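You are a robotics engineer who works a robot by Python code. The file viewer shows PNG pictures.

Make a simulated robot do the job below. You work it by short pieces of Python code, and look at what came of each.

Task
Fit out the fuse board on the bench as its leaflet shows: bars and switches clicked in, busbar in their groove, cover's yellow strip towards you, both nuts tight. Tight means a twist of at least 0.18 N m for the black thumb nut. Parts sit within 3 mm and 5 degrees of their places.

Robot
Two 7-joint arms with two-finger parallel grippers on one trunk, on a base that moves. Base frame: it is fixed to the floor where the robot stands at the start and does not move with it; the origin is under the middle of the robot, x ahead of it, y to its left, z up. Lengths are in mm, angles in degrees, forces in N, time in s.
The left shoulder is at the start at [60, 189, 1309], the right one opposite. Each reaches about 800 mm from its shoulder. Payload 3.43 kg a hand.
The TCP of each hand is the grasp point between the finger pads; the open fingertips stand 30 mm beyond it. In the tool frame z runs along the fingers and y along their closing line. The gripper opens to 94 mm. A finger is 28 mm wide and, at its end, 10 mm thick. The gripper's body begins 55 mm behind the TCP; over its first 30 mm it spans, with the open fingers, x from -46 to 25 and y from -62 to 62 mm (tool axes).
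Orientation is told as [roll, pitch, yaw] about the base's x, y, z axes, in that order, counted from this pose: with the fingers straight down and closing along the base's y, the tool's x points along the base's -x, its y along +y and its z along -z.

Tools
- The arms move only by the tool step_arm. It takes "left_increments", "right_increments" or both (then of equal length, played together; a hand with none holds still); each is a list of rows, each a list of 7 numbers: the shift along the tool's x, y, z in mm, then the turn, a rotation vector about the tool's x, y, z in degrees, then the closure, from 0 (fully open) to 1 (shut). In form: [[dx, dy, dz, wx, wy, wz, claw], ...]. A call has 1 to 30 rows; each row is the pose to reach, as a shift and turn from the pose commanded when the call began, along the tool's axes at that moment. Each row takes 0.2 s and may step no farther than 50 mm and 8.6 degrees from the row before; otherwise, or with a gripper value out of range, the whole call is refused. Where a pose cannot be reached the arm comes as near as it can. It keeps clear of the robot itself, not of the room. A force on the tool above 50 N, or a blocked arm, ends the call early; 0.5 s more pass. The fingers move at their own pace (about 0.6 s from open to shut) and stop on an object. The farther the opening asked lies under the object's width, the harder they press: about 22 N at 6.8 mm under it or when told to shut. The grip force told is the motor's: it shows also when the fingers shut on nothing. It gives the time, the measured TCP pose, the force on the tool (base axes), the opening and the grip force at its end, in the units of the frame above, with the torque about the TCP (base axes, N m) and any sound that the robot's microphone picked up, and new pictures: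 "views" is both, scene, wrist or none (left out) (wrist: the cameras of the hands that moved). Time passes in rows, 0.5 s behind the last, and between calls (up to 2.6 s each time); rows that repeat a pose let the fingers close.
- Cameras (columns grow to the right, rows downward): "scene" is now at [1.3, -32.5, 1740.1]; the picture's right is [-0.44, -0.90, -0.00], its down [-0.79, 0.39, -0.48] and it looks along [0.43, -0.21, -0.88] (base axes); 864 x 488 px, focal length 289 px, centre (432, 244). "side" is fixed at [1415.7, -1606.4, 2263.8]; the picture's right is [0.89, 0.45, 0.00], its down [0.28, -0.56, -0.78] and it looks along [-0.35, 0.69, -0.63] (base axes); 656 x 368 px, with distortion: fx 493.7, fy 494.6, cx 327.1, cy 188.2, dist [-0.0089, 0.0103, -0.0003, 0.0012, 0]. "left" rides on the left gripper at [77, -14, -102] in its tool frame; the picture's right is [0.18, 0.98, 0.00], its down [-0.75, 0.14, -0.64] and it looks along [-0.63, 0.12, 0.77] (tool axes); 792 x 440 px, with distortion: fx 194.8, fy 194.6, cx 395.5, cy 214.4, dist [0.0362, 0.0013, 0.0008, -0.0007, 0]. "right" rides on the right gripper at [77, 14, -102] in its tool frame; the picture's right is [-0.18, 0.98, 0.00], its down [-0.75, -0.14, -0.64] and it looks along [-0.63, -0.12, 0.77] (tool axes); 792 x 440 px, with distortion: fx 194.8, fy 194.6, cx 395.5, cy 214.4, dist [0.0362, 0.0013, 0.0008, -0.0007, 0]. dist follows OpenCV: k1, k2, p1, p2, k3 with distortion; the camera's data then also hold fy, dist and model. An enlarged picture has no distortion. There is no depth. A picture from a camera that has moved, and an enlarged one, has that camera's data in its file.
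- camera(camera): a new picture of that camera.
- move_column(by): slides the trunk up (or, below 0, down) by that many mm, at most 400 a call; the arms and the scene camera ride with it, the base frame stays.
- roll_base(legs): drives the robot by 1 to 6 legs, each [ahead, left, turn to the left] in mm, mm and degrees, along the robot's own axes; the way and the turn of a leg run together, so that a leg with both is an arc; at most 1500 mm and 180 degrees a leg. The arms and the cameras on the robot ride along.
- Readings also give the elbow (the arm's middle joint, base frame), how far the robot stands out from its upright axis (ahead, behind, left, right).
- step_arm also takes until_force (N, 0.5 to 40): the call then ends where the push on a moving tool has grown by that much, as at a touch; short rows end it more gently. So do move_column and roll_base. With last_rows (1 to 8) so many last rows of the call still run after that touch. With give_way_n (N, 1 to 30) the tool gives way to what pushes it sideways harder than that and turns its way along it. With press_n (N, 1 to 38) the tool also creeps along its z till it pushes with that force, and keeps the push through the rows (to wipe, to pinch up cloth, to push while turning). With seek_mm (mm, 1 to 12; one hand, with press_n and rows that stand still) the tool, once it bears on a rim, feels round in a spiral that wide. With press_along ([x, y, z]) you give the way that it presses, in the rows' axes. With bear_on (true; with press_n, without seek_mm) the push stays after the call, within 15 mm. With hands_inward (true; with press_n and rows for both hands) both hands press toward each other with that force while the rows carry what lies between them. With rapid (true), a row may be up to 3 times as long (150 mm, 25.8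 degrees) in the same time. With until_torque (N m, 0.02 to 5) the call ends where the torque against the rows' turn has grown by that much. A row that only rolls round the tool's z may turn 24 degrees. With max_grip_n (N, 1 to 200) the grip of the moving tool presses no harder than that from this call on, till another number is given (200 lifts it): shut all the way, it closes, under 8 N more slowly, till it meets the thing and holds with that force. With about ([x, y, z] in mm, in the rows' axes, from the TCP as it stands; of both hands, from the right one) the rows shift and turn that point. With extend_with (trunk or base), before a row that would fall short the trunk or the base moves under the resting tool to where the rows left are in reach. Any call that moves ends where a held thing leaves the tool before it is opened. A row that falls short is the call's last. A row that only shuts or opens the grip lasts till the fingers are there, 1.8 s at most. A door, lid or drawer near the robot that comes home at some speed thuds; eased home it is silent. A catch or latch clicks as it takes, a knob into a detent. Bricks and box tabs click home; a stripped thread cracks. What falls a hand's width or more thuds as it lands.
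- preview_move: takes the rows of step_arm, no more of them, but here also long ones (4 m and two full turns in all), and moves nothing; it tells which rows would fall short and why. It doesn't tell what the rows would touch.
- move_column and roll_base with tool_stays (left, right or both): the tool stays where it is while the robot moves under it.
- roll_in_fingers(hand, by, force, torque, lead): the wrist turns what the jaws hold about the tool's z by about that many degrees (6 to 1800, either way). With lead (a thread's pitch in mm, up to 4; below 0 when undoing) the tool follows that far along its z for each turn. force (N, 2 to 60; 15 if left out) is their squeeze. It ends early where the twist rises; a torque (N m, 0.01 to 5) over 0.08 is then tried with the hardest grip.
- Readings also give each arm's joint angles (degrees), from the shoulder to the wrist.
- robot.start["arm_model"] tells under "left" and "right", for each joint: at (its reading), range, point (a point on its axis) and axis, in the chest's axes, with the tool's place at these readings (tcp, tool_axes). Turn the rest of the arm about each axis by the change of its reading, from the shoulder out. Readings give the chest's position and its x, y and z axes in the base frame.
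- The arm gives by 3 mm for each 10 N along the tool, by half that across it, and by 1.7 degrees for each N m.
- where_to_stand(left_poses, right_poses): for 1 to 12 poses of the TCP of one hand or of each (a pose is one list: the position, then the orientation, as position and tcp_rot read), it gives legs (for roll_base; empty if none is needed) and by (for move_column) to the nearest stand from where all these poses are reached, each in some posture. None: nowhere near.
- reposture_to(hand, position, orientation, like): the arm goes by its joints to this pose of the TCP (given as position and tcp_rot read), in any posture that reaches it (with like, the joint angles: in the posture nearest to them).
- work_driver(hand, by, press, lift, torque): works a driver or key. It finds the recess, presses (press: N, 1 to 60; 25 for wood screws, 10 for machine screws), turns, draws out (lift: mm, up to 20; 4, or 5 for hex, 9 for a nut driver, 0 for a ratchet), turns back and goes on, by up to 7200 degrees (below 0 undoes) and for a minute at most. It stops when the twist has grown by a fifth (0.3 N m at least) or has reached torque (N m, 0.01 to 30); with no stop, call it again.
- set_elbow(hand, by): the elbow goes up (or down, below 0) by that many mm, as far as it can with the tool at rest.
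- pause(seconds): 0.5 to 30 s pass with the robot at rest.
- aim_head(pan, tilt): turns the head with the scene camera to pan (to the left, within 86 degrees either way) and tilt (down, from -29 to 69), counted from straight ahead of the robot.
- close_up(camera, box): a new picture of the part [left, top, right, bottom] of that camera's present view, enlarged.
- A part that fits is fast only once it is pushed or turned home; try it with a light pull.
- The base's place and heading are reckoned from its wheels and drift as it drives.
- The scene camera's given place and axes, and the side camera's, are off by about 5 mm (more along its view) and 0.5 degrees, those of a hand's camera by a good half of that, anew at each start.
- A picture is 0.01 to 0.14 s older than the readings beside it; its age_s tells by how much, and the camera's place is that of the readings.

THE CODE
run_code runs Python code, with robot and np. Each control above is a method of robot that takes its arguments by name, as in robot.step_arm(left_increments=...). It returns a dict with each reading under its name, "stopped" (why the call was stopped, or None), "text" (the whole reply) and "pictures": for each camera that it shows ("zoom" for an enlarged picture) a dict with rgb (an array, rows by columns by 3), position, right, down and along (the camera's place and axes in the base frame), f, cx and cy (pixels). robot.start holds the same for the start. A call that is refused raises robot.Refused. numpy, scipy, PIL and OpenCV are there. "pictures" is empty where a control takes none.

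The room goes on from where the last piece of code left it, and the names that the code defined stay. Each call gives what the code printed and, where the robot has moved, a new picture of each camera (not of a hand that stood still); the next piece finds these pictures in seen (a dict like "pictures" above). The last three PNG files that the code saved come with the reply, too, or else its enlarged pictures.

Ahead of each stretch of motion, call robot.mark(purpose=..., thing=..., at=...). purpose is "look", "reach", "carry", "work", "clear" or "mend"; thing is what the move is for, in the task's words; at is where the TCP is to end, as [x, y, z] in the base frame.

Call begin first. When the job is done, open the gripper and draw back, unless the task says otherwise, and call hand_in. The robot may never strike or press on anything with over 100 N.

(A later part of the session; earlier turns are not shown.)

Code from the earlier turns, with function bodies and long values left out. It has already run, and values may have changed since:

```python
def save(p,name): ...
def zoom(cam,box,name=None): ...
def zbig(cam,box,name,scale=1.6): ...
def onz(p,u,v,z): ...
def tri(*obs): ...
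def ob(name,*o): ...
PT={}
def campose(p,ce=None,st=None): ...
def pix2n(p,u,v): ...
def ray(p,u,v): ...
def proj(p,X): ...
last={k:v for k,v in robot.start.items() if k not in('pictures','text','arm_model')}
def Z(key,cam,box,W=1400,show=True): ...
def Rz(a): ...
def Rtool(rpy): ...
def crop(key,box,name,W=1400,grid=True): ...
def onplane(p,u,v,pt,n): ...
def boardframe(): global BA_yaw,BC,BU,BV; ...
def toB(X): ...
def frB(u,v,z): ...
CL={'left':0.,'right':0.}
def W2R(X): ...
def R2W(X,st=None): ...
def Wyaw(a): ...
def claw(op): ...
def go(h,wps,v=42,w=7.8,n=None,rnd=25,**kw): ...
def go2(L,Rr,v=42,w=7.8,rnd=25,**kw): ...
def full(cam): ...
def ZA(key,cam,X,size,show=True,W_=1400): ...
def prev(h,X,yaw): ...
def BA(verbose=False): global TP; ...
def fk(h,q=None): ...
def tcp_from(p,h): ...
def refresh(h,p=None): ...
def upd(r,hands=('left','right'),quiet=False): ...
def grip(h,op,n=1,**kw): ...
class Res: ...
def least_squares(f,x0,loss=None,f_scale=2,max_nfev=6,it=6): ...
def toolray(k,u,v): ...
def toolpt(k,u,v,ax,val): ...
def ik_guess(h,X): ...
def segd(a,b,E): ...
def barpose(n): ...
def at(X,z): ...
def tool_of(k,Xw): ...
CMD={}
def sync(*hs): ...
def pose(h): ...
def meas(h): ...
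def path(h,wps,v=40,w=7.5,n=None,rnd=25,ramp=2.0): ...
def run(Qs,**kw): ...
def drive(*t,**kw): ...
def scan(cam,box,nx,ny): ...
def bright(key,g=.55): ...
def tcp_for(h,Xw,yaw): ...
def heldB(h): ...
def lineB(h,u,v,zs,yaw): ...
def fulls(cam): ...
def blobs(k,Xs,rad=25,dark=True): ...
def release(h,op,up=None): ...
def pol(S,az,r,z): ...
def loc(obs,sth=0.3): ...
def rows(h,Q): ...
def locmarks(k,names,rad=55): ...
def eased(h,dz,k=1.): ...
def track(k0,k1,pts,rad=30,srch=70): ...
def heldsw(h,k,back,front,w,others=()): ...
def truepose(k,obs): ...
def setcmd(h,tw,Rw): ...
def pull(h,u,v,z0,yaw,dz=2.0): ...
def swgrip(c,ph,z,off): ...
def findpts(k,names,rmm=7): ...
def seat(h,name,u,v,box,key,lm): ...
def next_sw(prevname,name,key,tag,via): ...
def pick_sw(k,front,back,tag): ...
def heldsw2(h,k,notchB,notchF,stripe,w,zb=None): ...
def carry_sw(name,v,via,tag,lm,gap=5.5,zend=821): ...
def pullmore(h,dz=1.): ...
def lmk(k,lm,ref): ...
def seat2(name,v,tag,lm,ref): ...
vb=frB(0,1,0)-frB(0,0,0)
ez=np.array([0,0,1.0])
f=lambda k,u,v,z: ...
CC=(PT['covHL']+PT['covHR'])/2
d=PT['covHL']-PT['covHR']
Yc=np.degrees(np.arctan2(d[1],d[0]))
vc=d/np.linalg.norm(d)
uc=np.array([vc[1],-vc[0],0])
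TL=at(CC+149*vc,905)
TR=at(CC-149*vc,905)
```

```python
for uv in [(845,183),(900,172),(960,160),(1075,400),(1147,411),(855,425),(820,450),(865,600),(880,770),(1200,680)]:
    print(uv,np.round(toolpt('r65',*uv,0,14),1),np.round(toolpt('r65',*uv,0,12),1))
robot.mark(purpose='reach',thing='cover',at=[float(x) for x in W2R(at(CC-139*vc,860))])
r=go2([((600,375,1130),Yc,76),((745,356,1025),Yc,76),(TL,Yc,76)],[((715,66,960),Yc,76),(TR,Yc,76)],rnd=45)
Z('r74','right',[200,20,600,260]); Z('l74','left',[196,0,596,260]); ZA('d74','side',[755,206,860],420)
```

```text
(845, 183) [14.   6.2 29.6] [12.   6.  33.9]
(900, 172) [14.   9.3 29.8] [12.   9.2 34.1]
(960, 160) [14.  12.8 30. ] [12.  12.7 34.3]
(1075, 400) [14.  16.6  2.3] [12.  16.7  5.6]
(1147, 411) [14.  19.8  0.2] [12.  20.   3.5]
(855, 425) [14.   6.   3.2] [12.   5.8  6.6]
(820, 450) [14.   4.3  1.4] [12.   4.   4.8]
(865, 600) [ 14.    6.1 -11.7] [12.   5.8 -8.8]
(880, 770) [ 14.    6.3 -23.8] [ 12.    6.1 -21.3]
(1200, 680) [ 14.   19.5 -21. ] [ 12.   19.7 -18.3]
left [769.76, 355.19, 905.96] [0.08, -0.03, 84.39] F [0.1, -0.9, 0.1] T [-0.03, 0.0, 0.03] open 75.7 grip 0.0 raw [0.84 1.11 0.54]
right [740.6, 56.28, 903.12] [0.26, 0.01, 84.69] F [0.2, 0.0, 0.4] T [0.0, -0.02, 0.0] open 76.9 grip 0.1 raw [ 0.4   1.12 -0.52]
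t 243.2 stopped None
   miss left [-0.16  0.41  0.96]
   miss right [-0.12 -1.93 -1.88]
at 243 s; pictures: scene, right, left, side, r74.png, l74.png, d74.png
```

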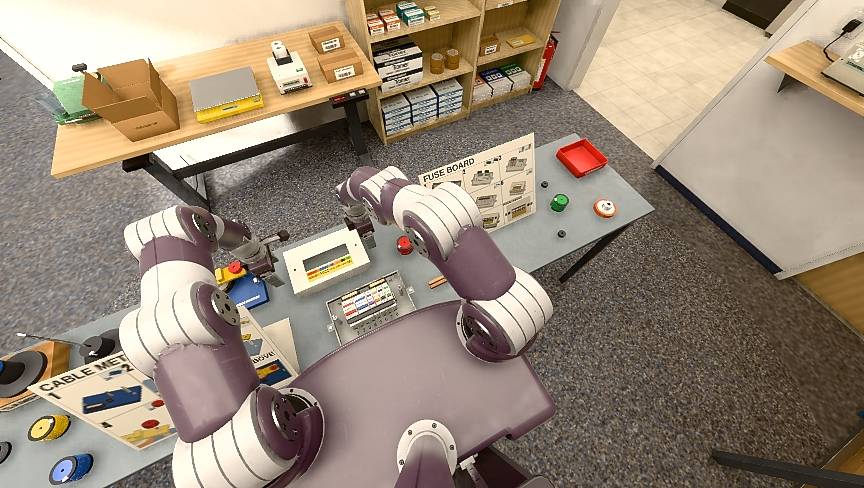

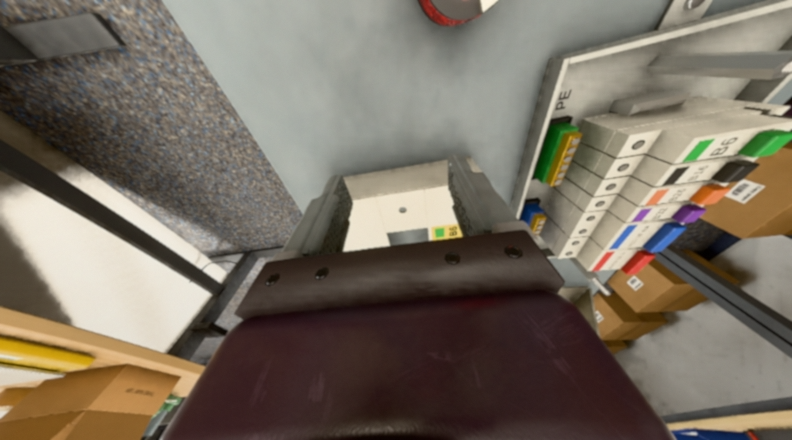

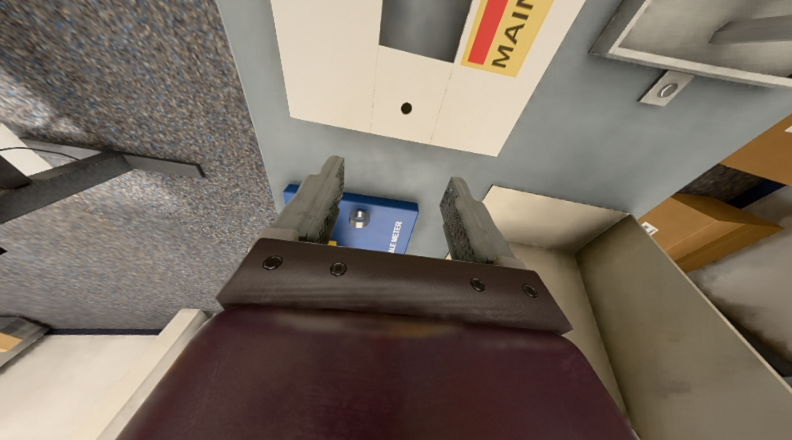

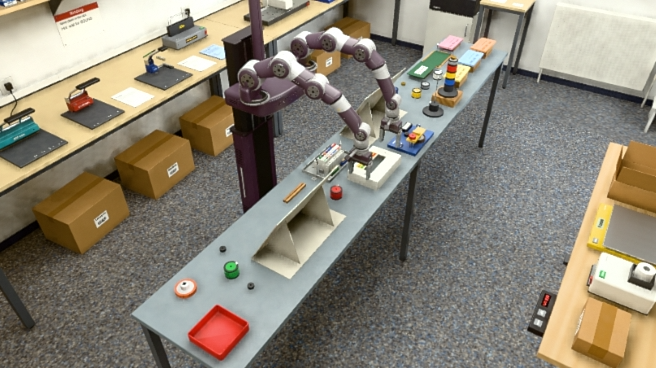

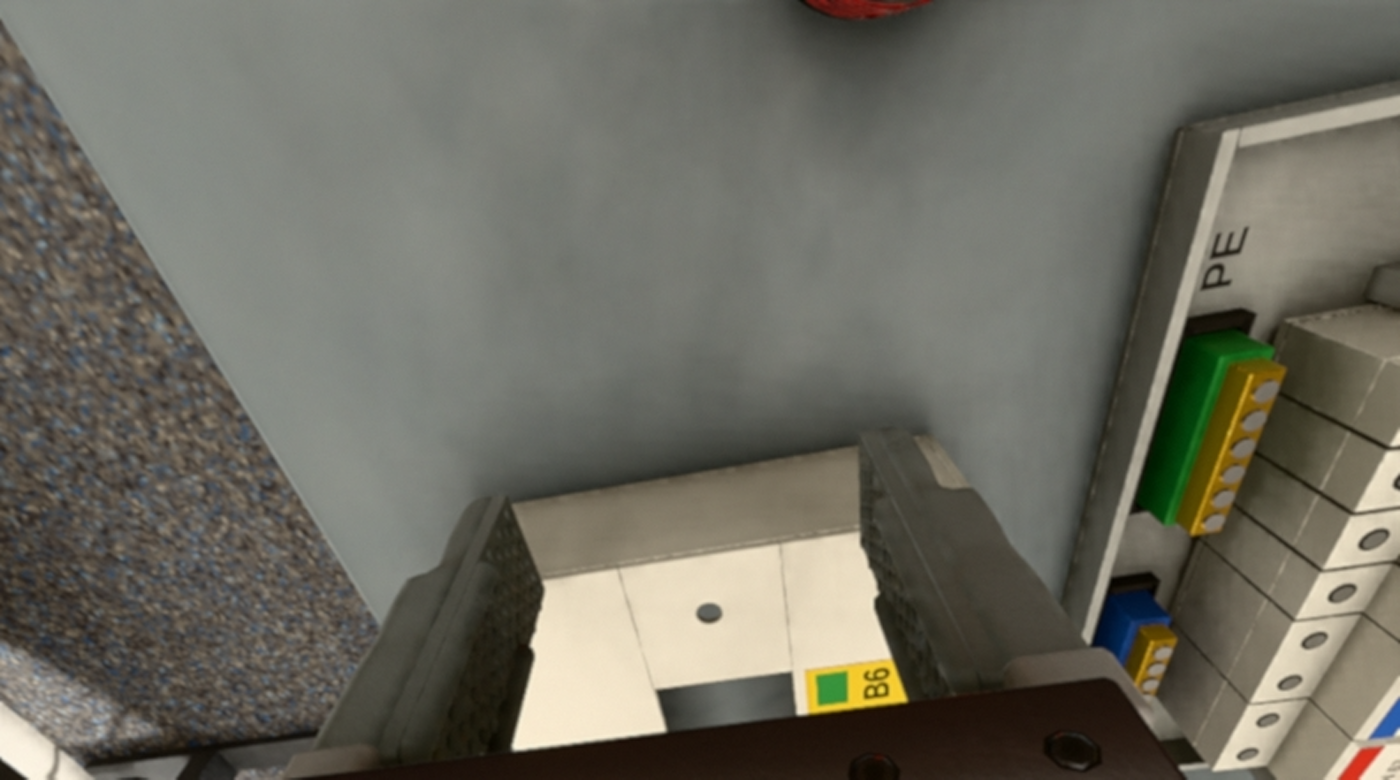

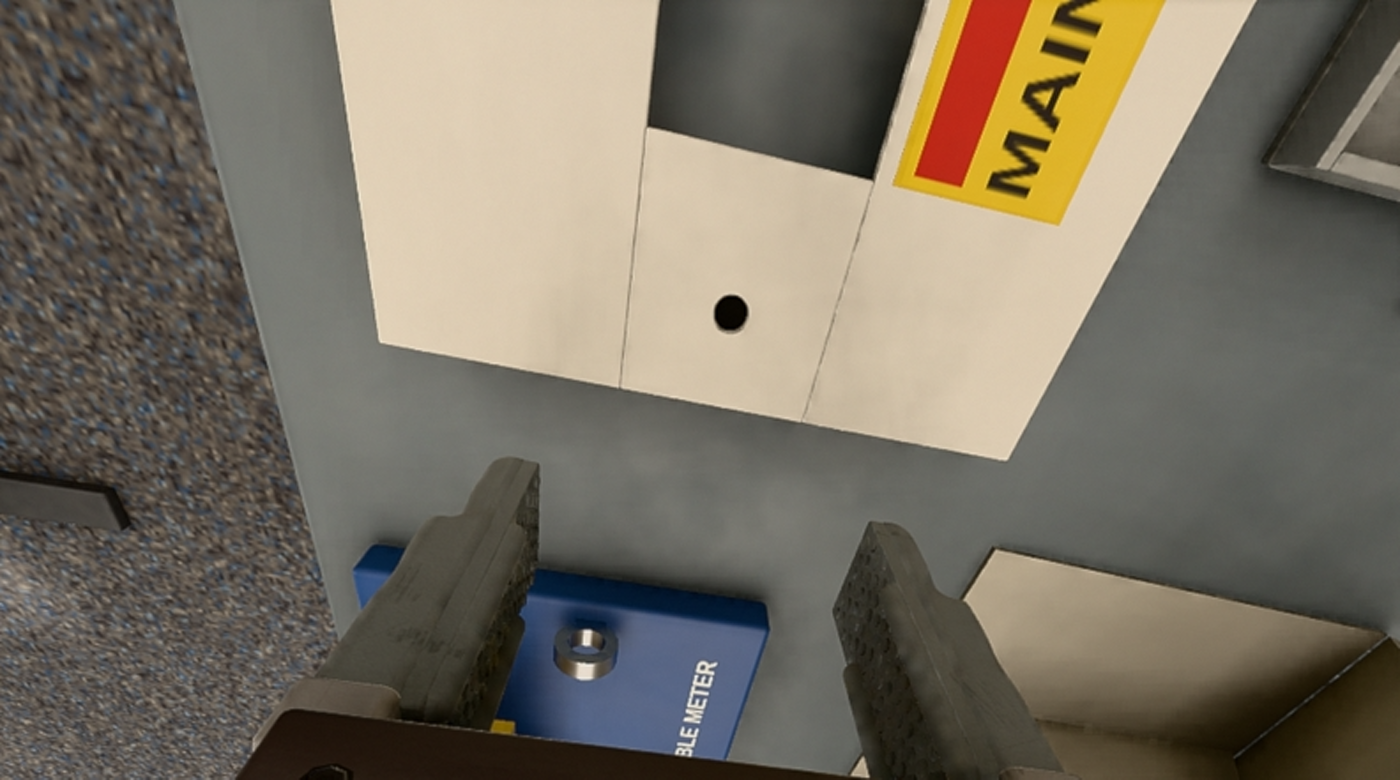

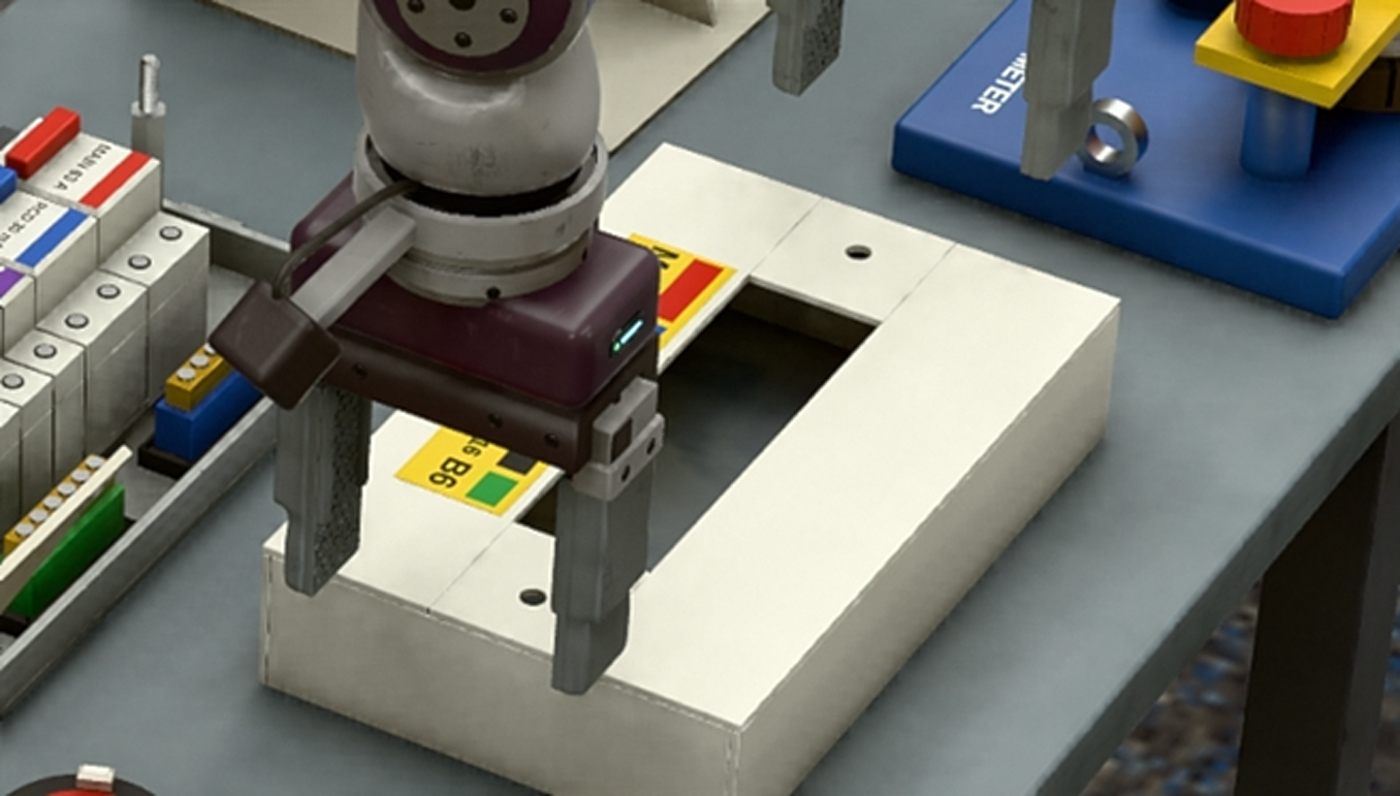

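```python
zl=last['left_position'][2]-853.4; zr=last['right_position'][2]-853.4
for n,uv in [('hole',(731,314)),('BL',(379,342)),('FL',(1007,461)),('eB',(621,388)),('eF',(802,422)),('wB',(647,126)),('wF',(873,181)),('h1',(713,311)),('h2',(748,317))]:
    print(n,np.round(toolpt('l74',*uv,2,zl),2))
for n,uv in [('hole',(709,613)),('eB',(618,568)),('eF',(780,543)),('wB',(658,689)),('wF',(792,672))]:
    print(n,np.round(toolpt('r74',*uv,2,zr),2))
print(CMD, last['left_elbow'], last['right_elbow'])
```

```text
hole [46.59 -1.48 52.56]
BL [ 25.8  -80.87  52.56]
FL [25.93 77.57 52.56]
eB [ 25.81 -24.33  52.56]
eF [25.92 21.5  52.56]
wB [ 75.33 -24.41  52.56]
wF [75.28 21.31 52.56]
h1 [46.44 -5.61 52.56]
h2 [46.71  2.45 52.56]
hole [-44.65  -1.61  49.72]
eB [-23.6  -24.64  49.72]
eF [-23.64  21.77  49.72]
wB [-73.71 -23.57  49.72]
wF [-74.03  21.21  49.72]
{'left': array([769.92, 354.78, 905.  ,   0.  ,   0.  ,  84.38]), 'right': array([740.72,  58.21, 905.  ,   0.  ,   0.  ,  84.38])} [605.5, 354.2, 1332.8] [539.0, 24.0, 1290.6]
at 243 s; pictures: none, as the robot has not moved
```

```python
pL=CMD['left'][:3].copy(); pR=CMD['right'][:3].copy()
r=go2([(pL-5*vc+1.3*uc-40*ez,None,None),(pL-10.0*vc+1.5*uc-45*ez,None,None)],[(pR+3*vc+1.3*uc-39*ez,None,None),(pR+7.3*vc+1.5*uc-44*ez,None,None)],v=14,rnd=4)
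def two(dL,dR,n=None,v=30,op=76,**kw):
    """both hands by world shifts (lists of waypoints)"""
    out={}
    for h,ds in (('left',dL),('right',dR)):
        R_=Rtool(CMD[h][3:6]) 
        out[h+'_increments']=[[*(R_.T@np.array(d,float)).tolist(),0,0,0,CL[h]] for d in ds]
    r=robot.step_arm(**out,**kw)
    upd(r); return r
print(Rtool(CMD['right'][3:6]),CL)
SQ=dict(press_n=15,hands_inward=True,about=[-139,0,0])
r=two([np.zeros(3)]*5,[np.zeros(3)]*5,**SQ)
print(r['text'])
Z('r75','right',[260,100,540,260]); Z('l75','left',[196,0,596,260]); ZA('d75','side',[755,206,860],420)
```

```text
left [771.64, 345.47, 860.43] [0.07, -0.01, 84.34] F [0.1, 0.3, -0.4] T [0.02, 0.0, -0.01] open 75.7 grip 0.1 raw [ 0.66 -1.07  1.27]
right [743.29, 64.85, 860.45] [0.23, -0.08, 84.75] F [-0.4, -0.4, 0.4] T [-0.02, -0.03, 0.01] open 76.9 grip 0.0 raw [-0.49 -1.25 -0.05]
t 245.2 stopped None
   miss left [1.21 0.79 0.43]
   miss right [ 0.36 -0.48 -0.55]
[[-0.1 -1.   0. ]
 [-1.   0.1  0. ]
 [ 0.   0.  -1. ]] {'left': 0.19148936170212766, 'right': 0.19148936170212777}
  > left_mean force: [0.69, 11.43, 0.72]
  > right_mean force: [-0.47, -11.86, 1.47]
left [769.89, 343.07, 862.08] [0.06, -0.35, 84.21] F [1.3, 14.9, 0.2] T [0.16, -0.07, -0.08] open 75.7 grip 0.1 raw [ 1.21  0.73 -0.68]
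right [743.37, 66.77, 860.84] [0.26, 0.29, 84.14] F [0.2, -14.0, 1.3] T [-0.14, 0.09, -0.03] open 77.0 grip 0.9 raw [1.13 0.53 0.66]
t 246.4 stopped None
time_s: 246.4
left_position: [771.1, 343.8, 861.4]
left_tcp_rot: [0.1, -0.4, 84.2]
left_force: [1.3, 14.9, 0.2]
left_mean force: [0.69, 11.43, 0.72]
left_torque: [0.16, -0.07, -0.08]
left_opening: 75.7
left_gripper_force: 0.1
left_joint angles: [4.5, 79.6, 12.3, 59.3, -0.8, 28.7, 86.4]
left_elbow: [606.9, 348.1, 1289.4]
right_position: [744.5, 67.3, 861.5]
right_tcp_rot: [0.3, 0.4, 84.2]
right_force: [0.2, -14.0, 1.3]
right_mean force: [-0.47, -11.86, 1.47]
right_torque: [-0.14, 0.09, -0.03]
right_opening: 77.0
right_gripper_force: 0.9
right_joint angles: [-16.4, 76.6, 34.6, 27.3, -0.3, 41.7, -73.6]
right_elbow: [540.6, 30.4, 1246.7]
left joints allow a turn about the tool's z of: [250.0, -80.0]
right joints allow a turn about the tool's z of: [240.0, -90.0]
trunk travel left (down, up): [-872.0, 118.0]
robot x, y, heading: [214.7, 171.7, -5.9]
stands out: [591.0, 259.0, 274.0, 270.0]
chest position: [219.0, 173.3, 1299.9]
chest axes: [[0.9945, -0.1045, -0.0027], [0.1045, 0.9945, -0.0005], [0.0027, 0.0002, 1.0]]
head pan, tilt: [-26.4, 61.3]
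at 246 s; pictures: scene, right, left, side, r75.png, l75.png, d75.png
```

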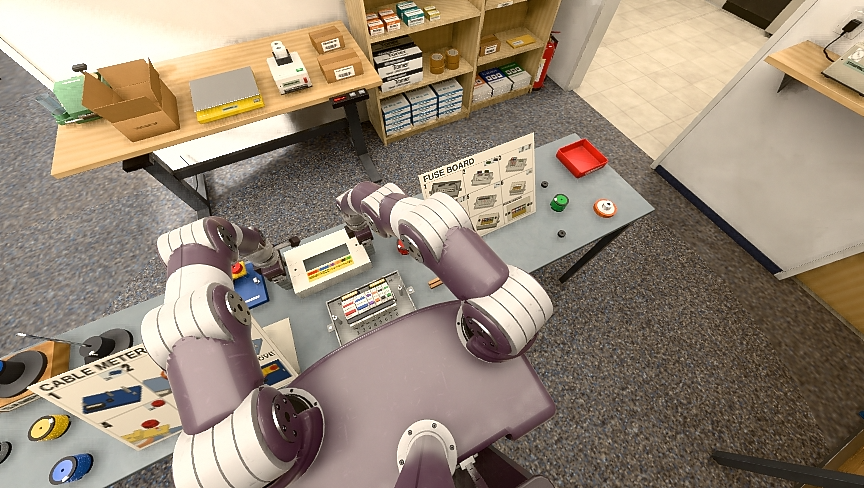

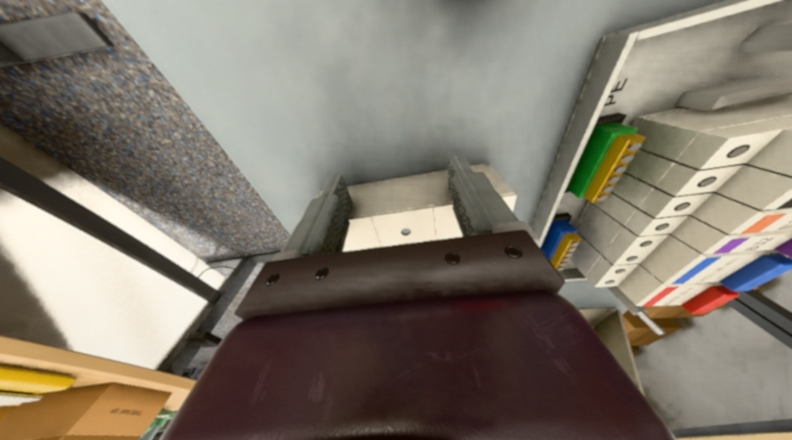

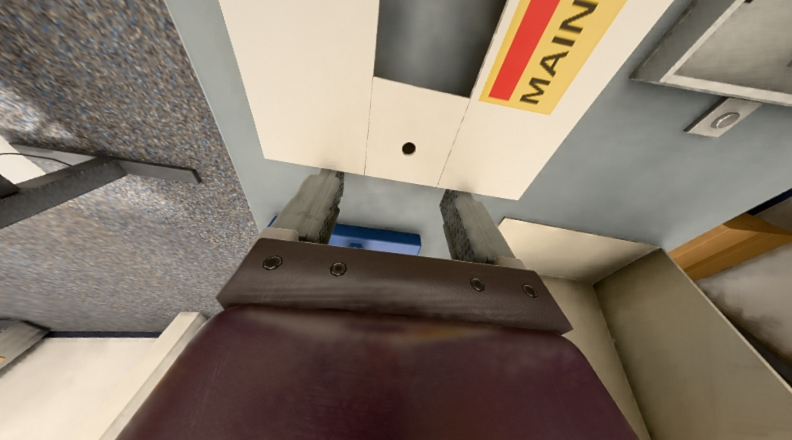

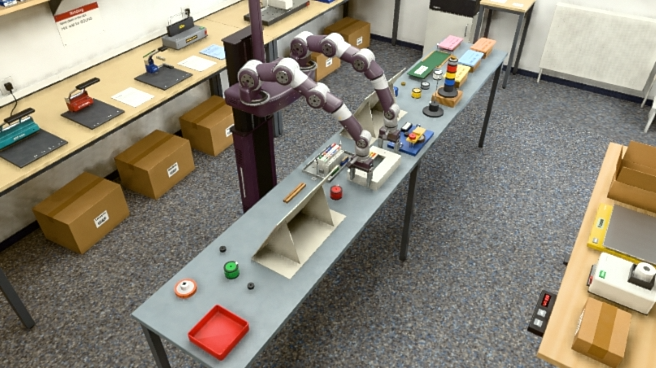

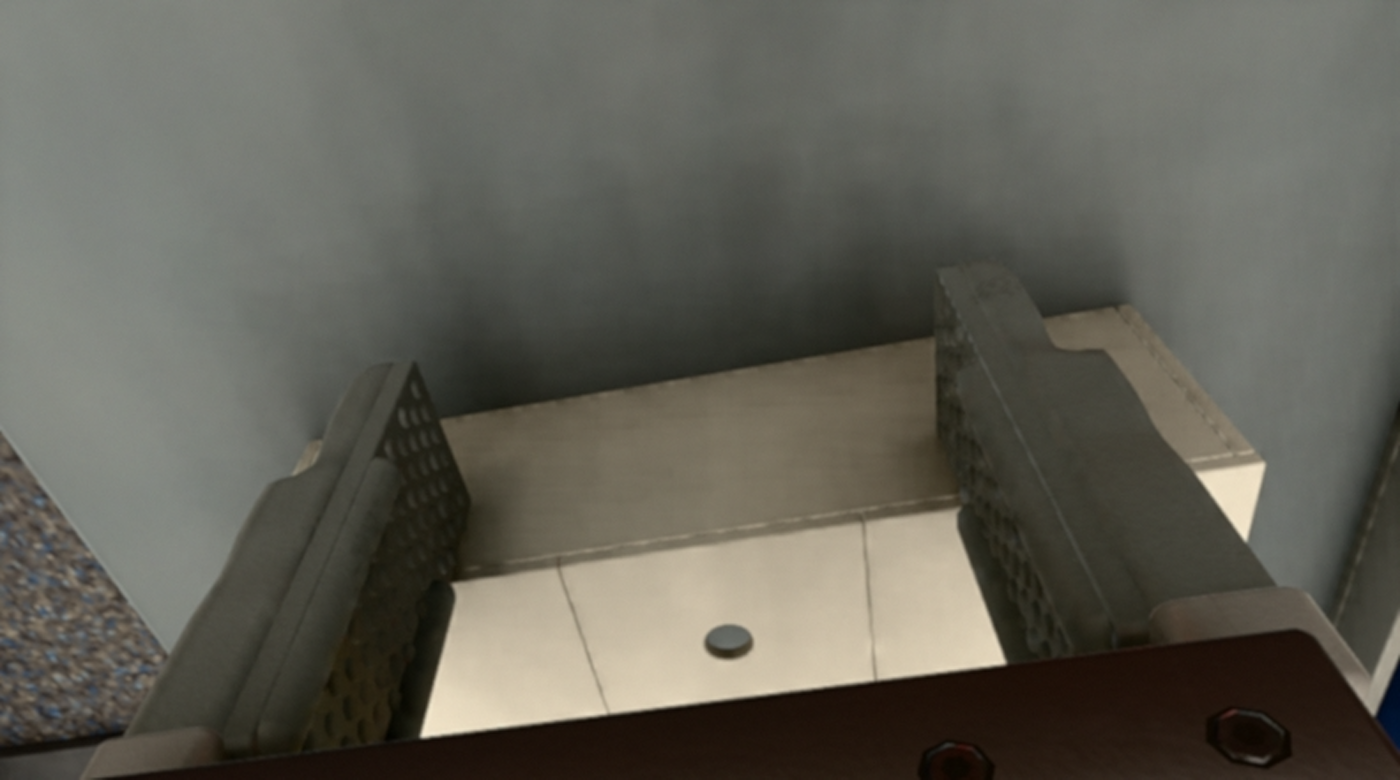

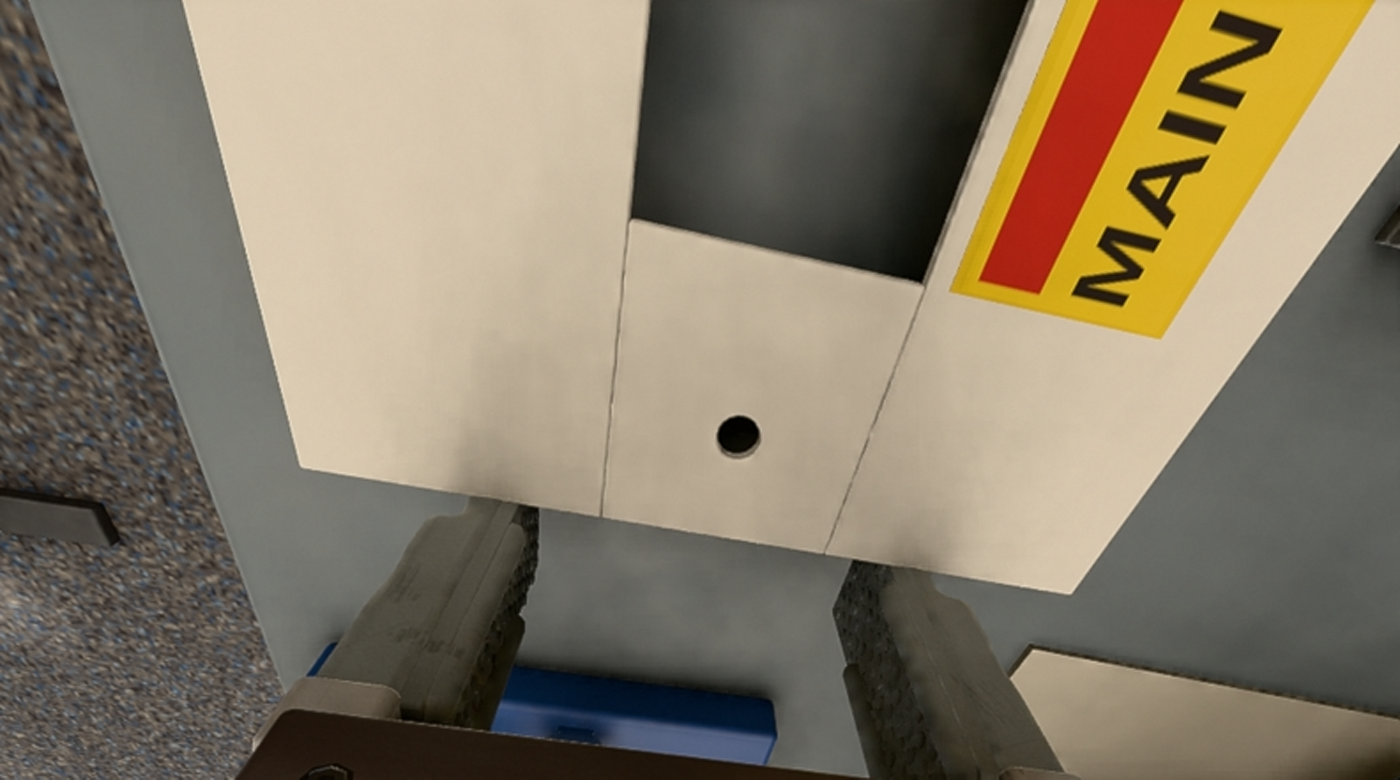

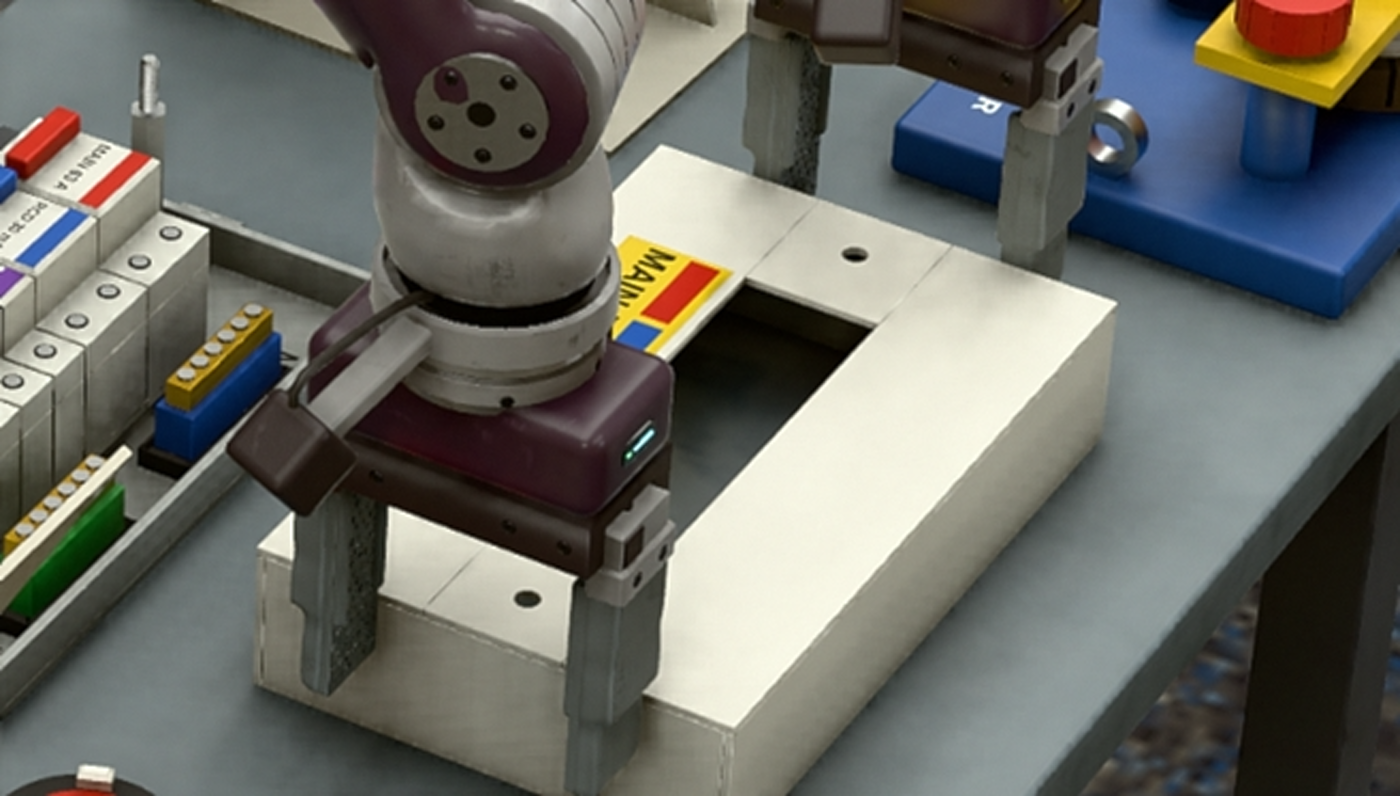

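```python
def prof(n):
    t=np.arange(1,n+1)/n; return t*t*(3-2*t)
robot.mark(purpose='carry',thing='cover',at=[float(x) for x in W2R(frB(0,-139,880))])
ds=[s*30*ez for s in prof(5)]
r=two(ds,ds,**SQ)
Z('r76','right',[260,100,540,260]); Z('l76','left',[196,0,596,260]); ZA('d76','side',[755,206,860],420)
```

```text
left [770.44, 342.86, 890.8] [0.05, -0.51, 84.22] F [0.5, 16.6, -0.9] T [0.17, 0.02, -0.1] open 75.7 grip 0.0 raw [-0.04  1.04  0.3 ]
right [743.53, 67.11, 889.51] [0.3, 0.31, 84.04] F [-1.0, -14.3, -1.4] T [-0.16, 0.01, -0.07] open 77.0 grip 0.8 raw [ 0.27 -1.31 -0.91]
t 247.9 stopped None
at 248 s; pictures: scene, right, left, side, r76.png, l76.png, d76.png
```

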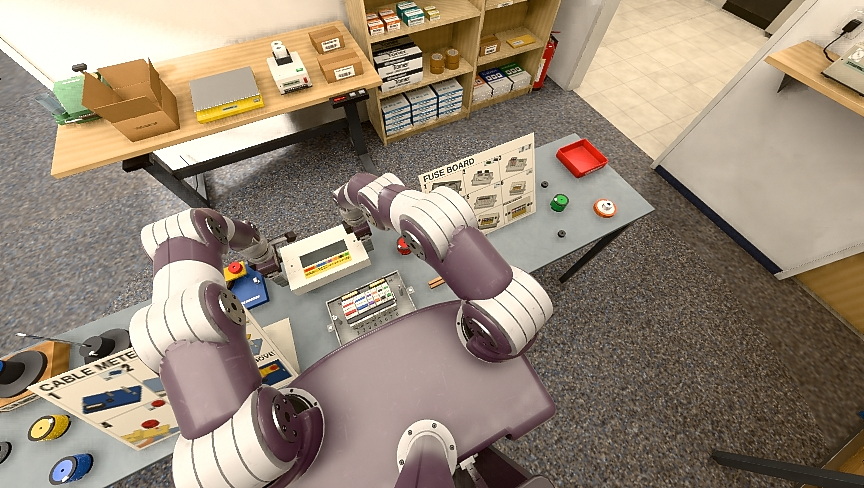

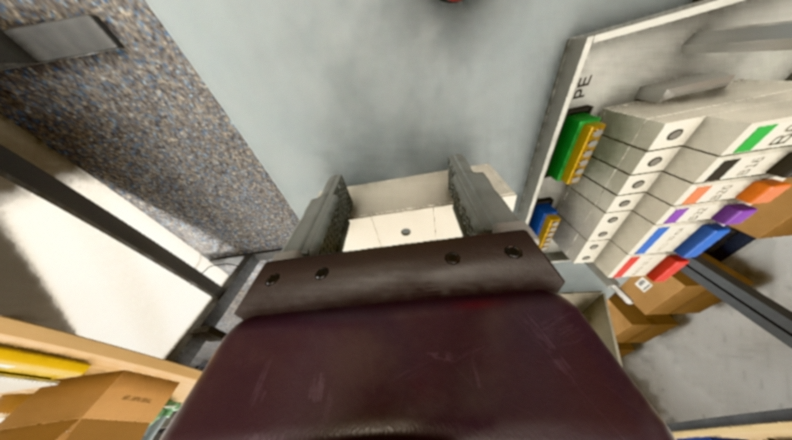

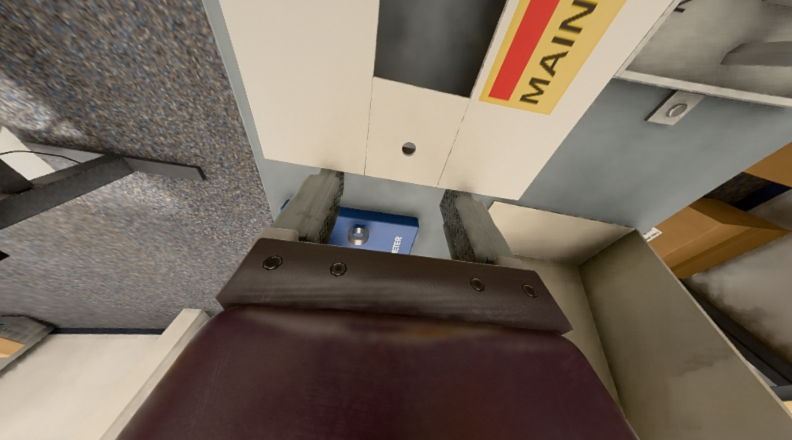

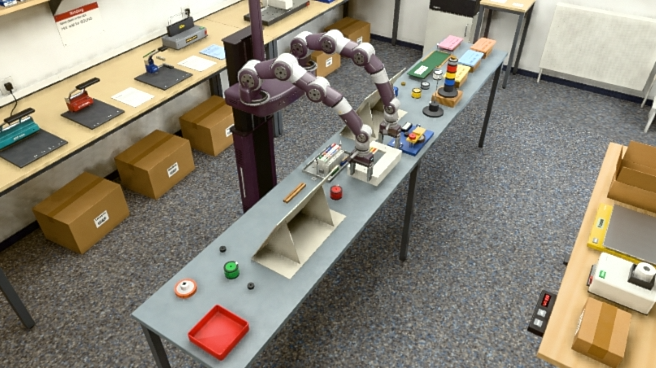

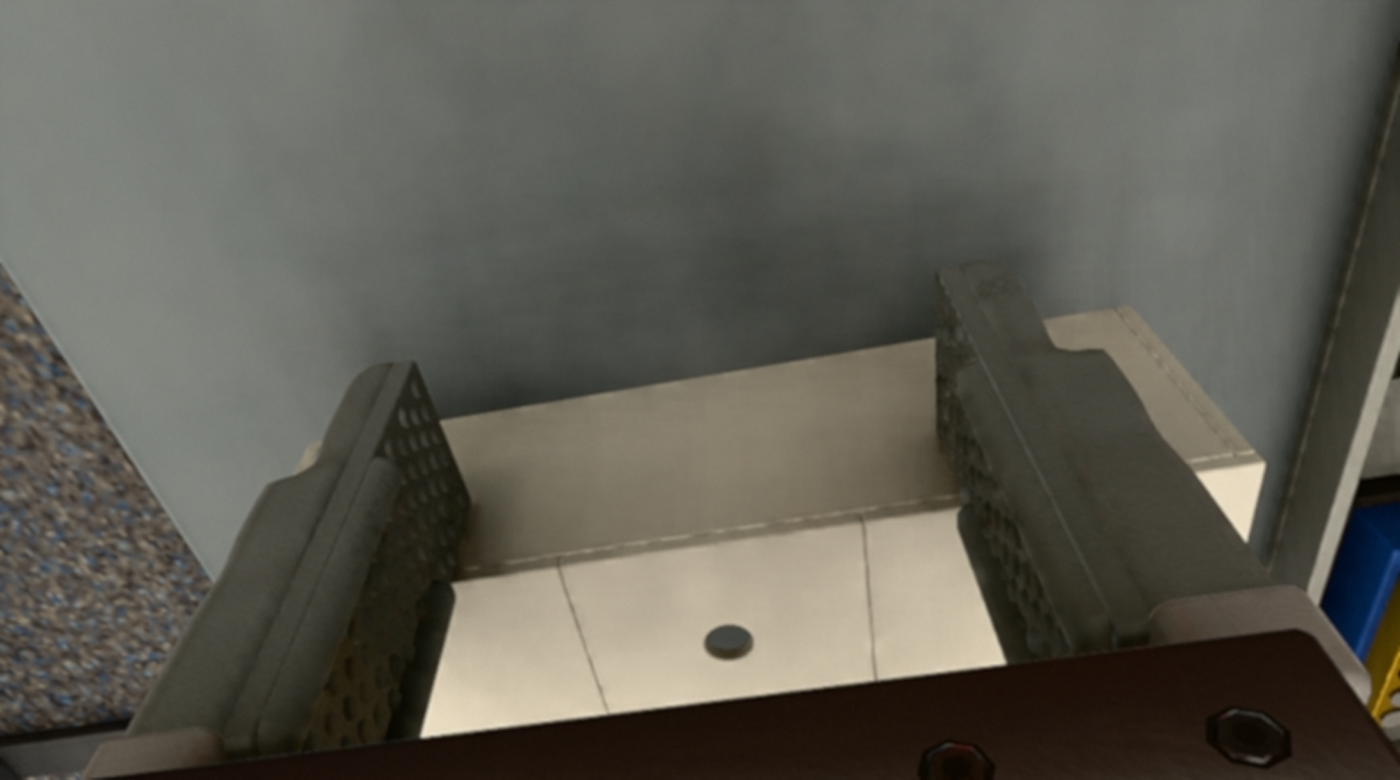

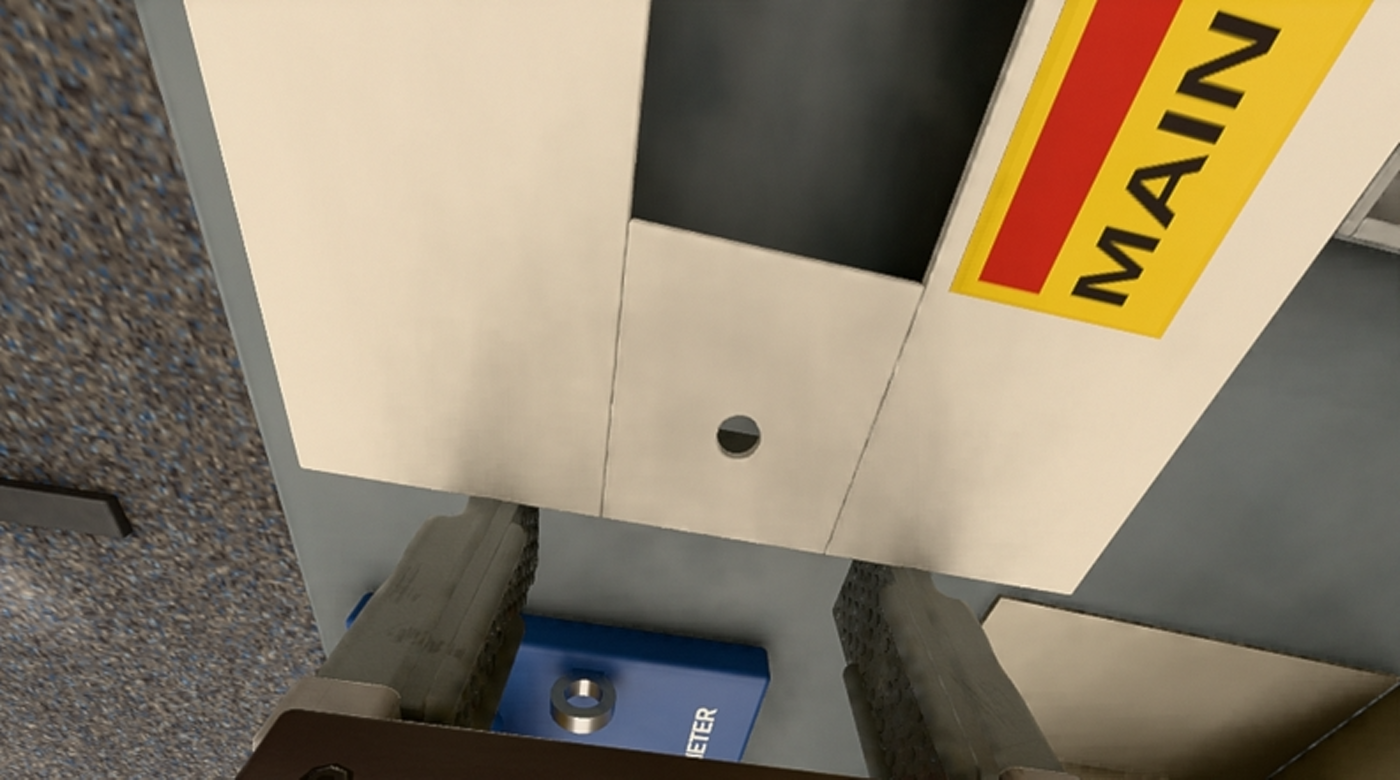

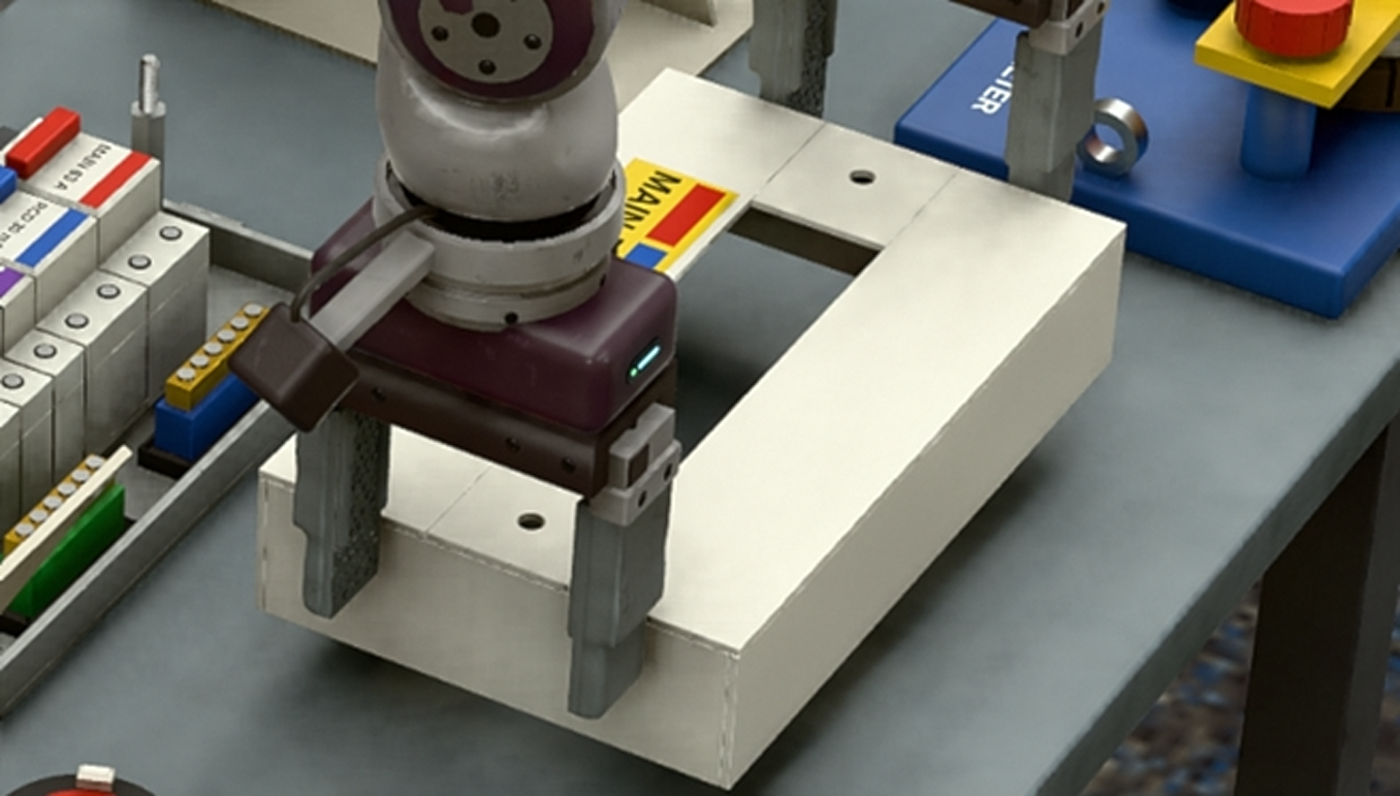

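```python
from scipy.ndimage import gaussian_filter1d
def poly(pts,n,rnd=15):
    pts=np.array(pts,float); seg=np.linalg.norm(np.diff(pts,axis=0),axis=1); s=np.r_[0,np.cumsum(seg)]
    ss=np.linspace(0,s[-1],int(s[-1]*2)+2); D=np.stack([np.interp(ss,s,pts[:,i]) for i in range(3)],1)
    m=min(len(D)-1,int(rnd*8)); E=np.vstack([2*D[0]-D[m:0:-1],D,2*D[-1]-D[-2:-m-2:-1]])
    D=gaussian_filter1d(E,rnd*2,axis=0)[m:m+len(D)]
    w=np.minimum(1,np.minimum(np.arange(n)+0.5,np.arange(n)[::-1]+0.5)/3.5); t=np.cumsum(w)/w.sum()
    return [np.array([np.interp(x*(len(D)-1),np.arange(len(D)),D[:,i]) for i in range(3)]) for x in t]
sh=at(frB(-0.28,0,0),0)-at(CC+np.array([-0.7,-1.2,0]),0); print(sh)
ds=poly([[0,0,0],sh*0.22+76*ez,sh+76*ez,sh+24*ez],24,rnd=12)
print(np.round([[*(toB(at(CC,882.4)+d))] for d in ds],0))
pv=robot.preview_move(**{h+'_increments':[[*(Rtool(CMD[h][3:6]).T@d).tolist(),0,0,0,CL[h]] for d in ds] for h in ('left','right')})
print(pv['text'][:400])
if 'every row is in reach' in pv['text'] and 'short' not in pv['text']:
    r=two(ds,ds,**SQ)
    Z('r77','right',[260,60,540,260]); Z('l77','left',[196,0,596,260]); ZA('s77','scene',frB(0,0,890),360)
```

```text
[-220.2   -48.99    0.  ]
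[[214.  71. 884.]
 [210.  70. 890.]
 [204.  68. 899.]
 [196.  65. 912.]
 [188.  63. 925.]
 [180.  60. 938.]
 [171.  57. 950.]
 [160.  54. 957.]
 [146.  49. 958.]
 [132.  44. 958.]
 [117.  39. 958.]
 [102.  35. 958.]
 [ 88.  30. 958.]
 [ 73.  25. 958.]
 [ 58.  20. 958.]
 [ 43.  15. 958.]
 [ 29.  11. 958.]
 [ 15.   6. 958.]
 [  4.   3. 953.]
 [  1.   1. 941.]
 [  0.   1. 926.]
 [  0.   1. 915.]
 [  0.   1. 909.]
 [  0.   1. 906.]]
every row is in reach
left [548.55, 293.8, 914.28] [0.2, -0.47, 84.3] F [0.5, 12.9, -1.7] T [0.17, -0.04, -0.09] open 75.8 grip 0.1 raw [1.25 0.3  0.42]
right [521.91, 17.54, 914.21] [0.4, 0.14, 84.09] F [-0.7, -13.2, -1.2] T [-0.17, 0.04, -0.03] open 77.0 grip 0.3 raw [-0.31  0.16 -0.91]
t 253.1 stopped None
at 253 s; pictures: scene, right, left, side, r77.png, l77.png, s77.png
```

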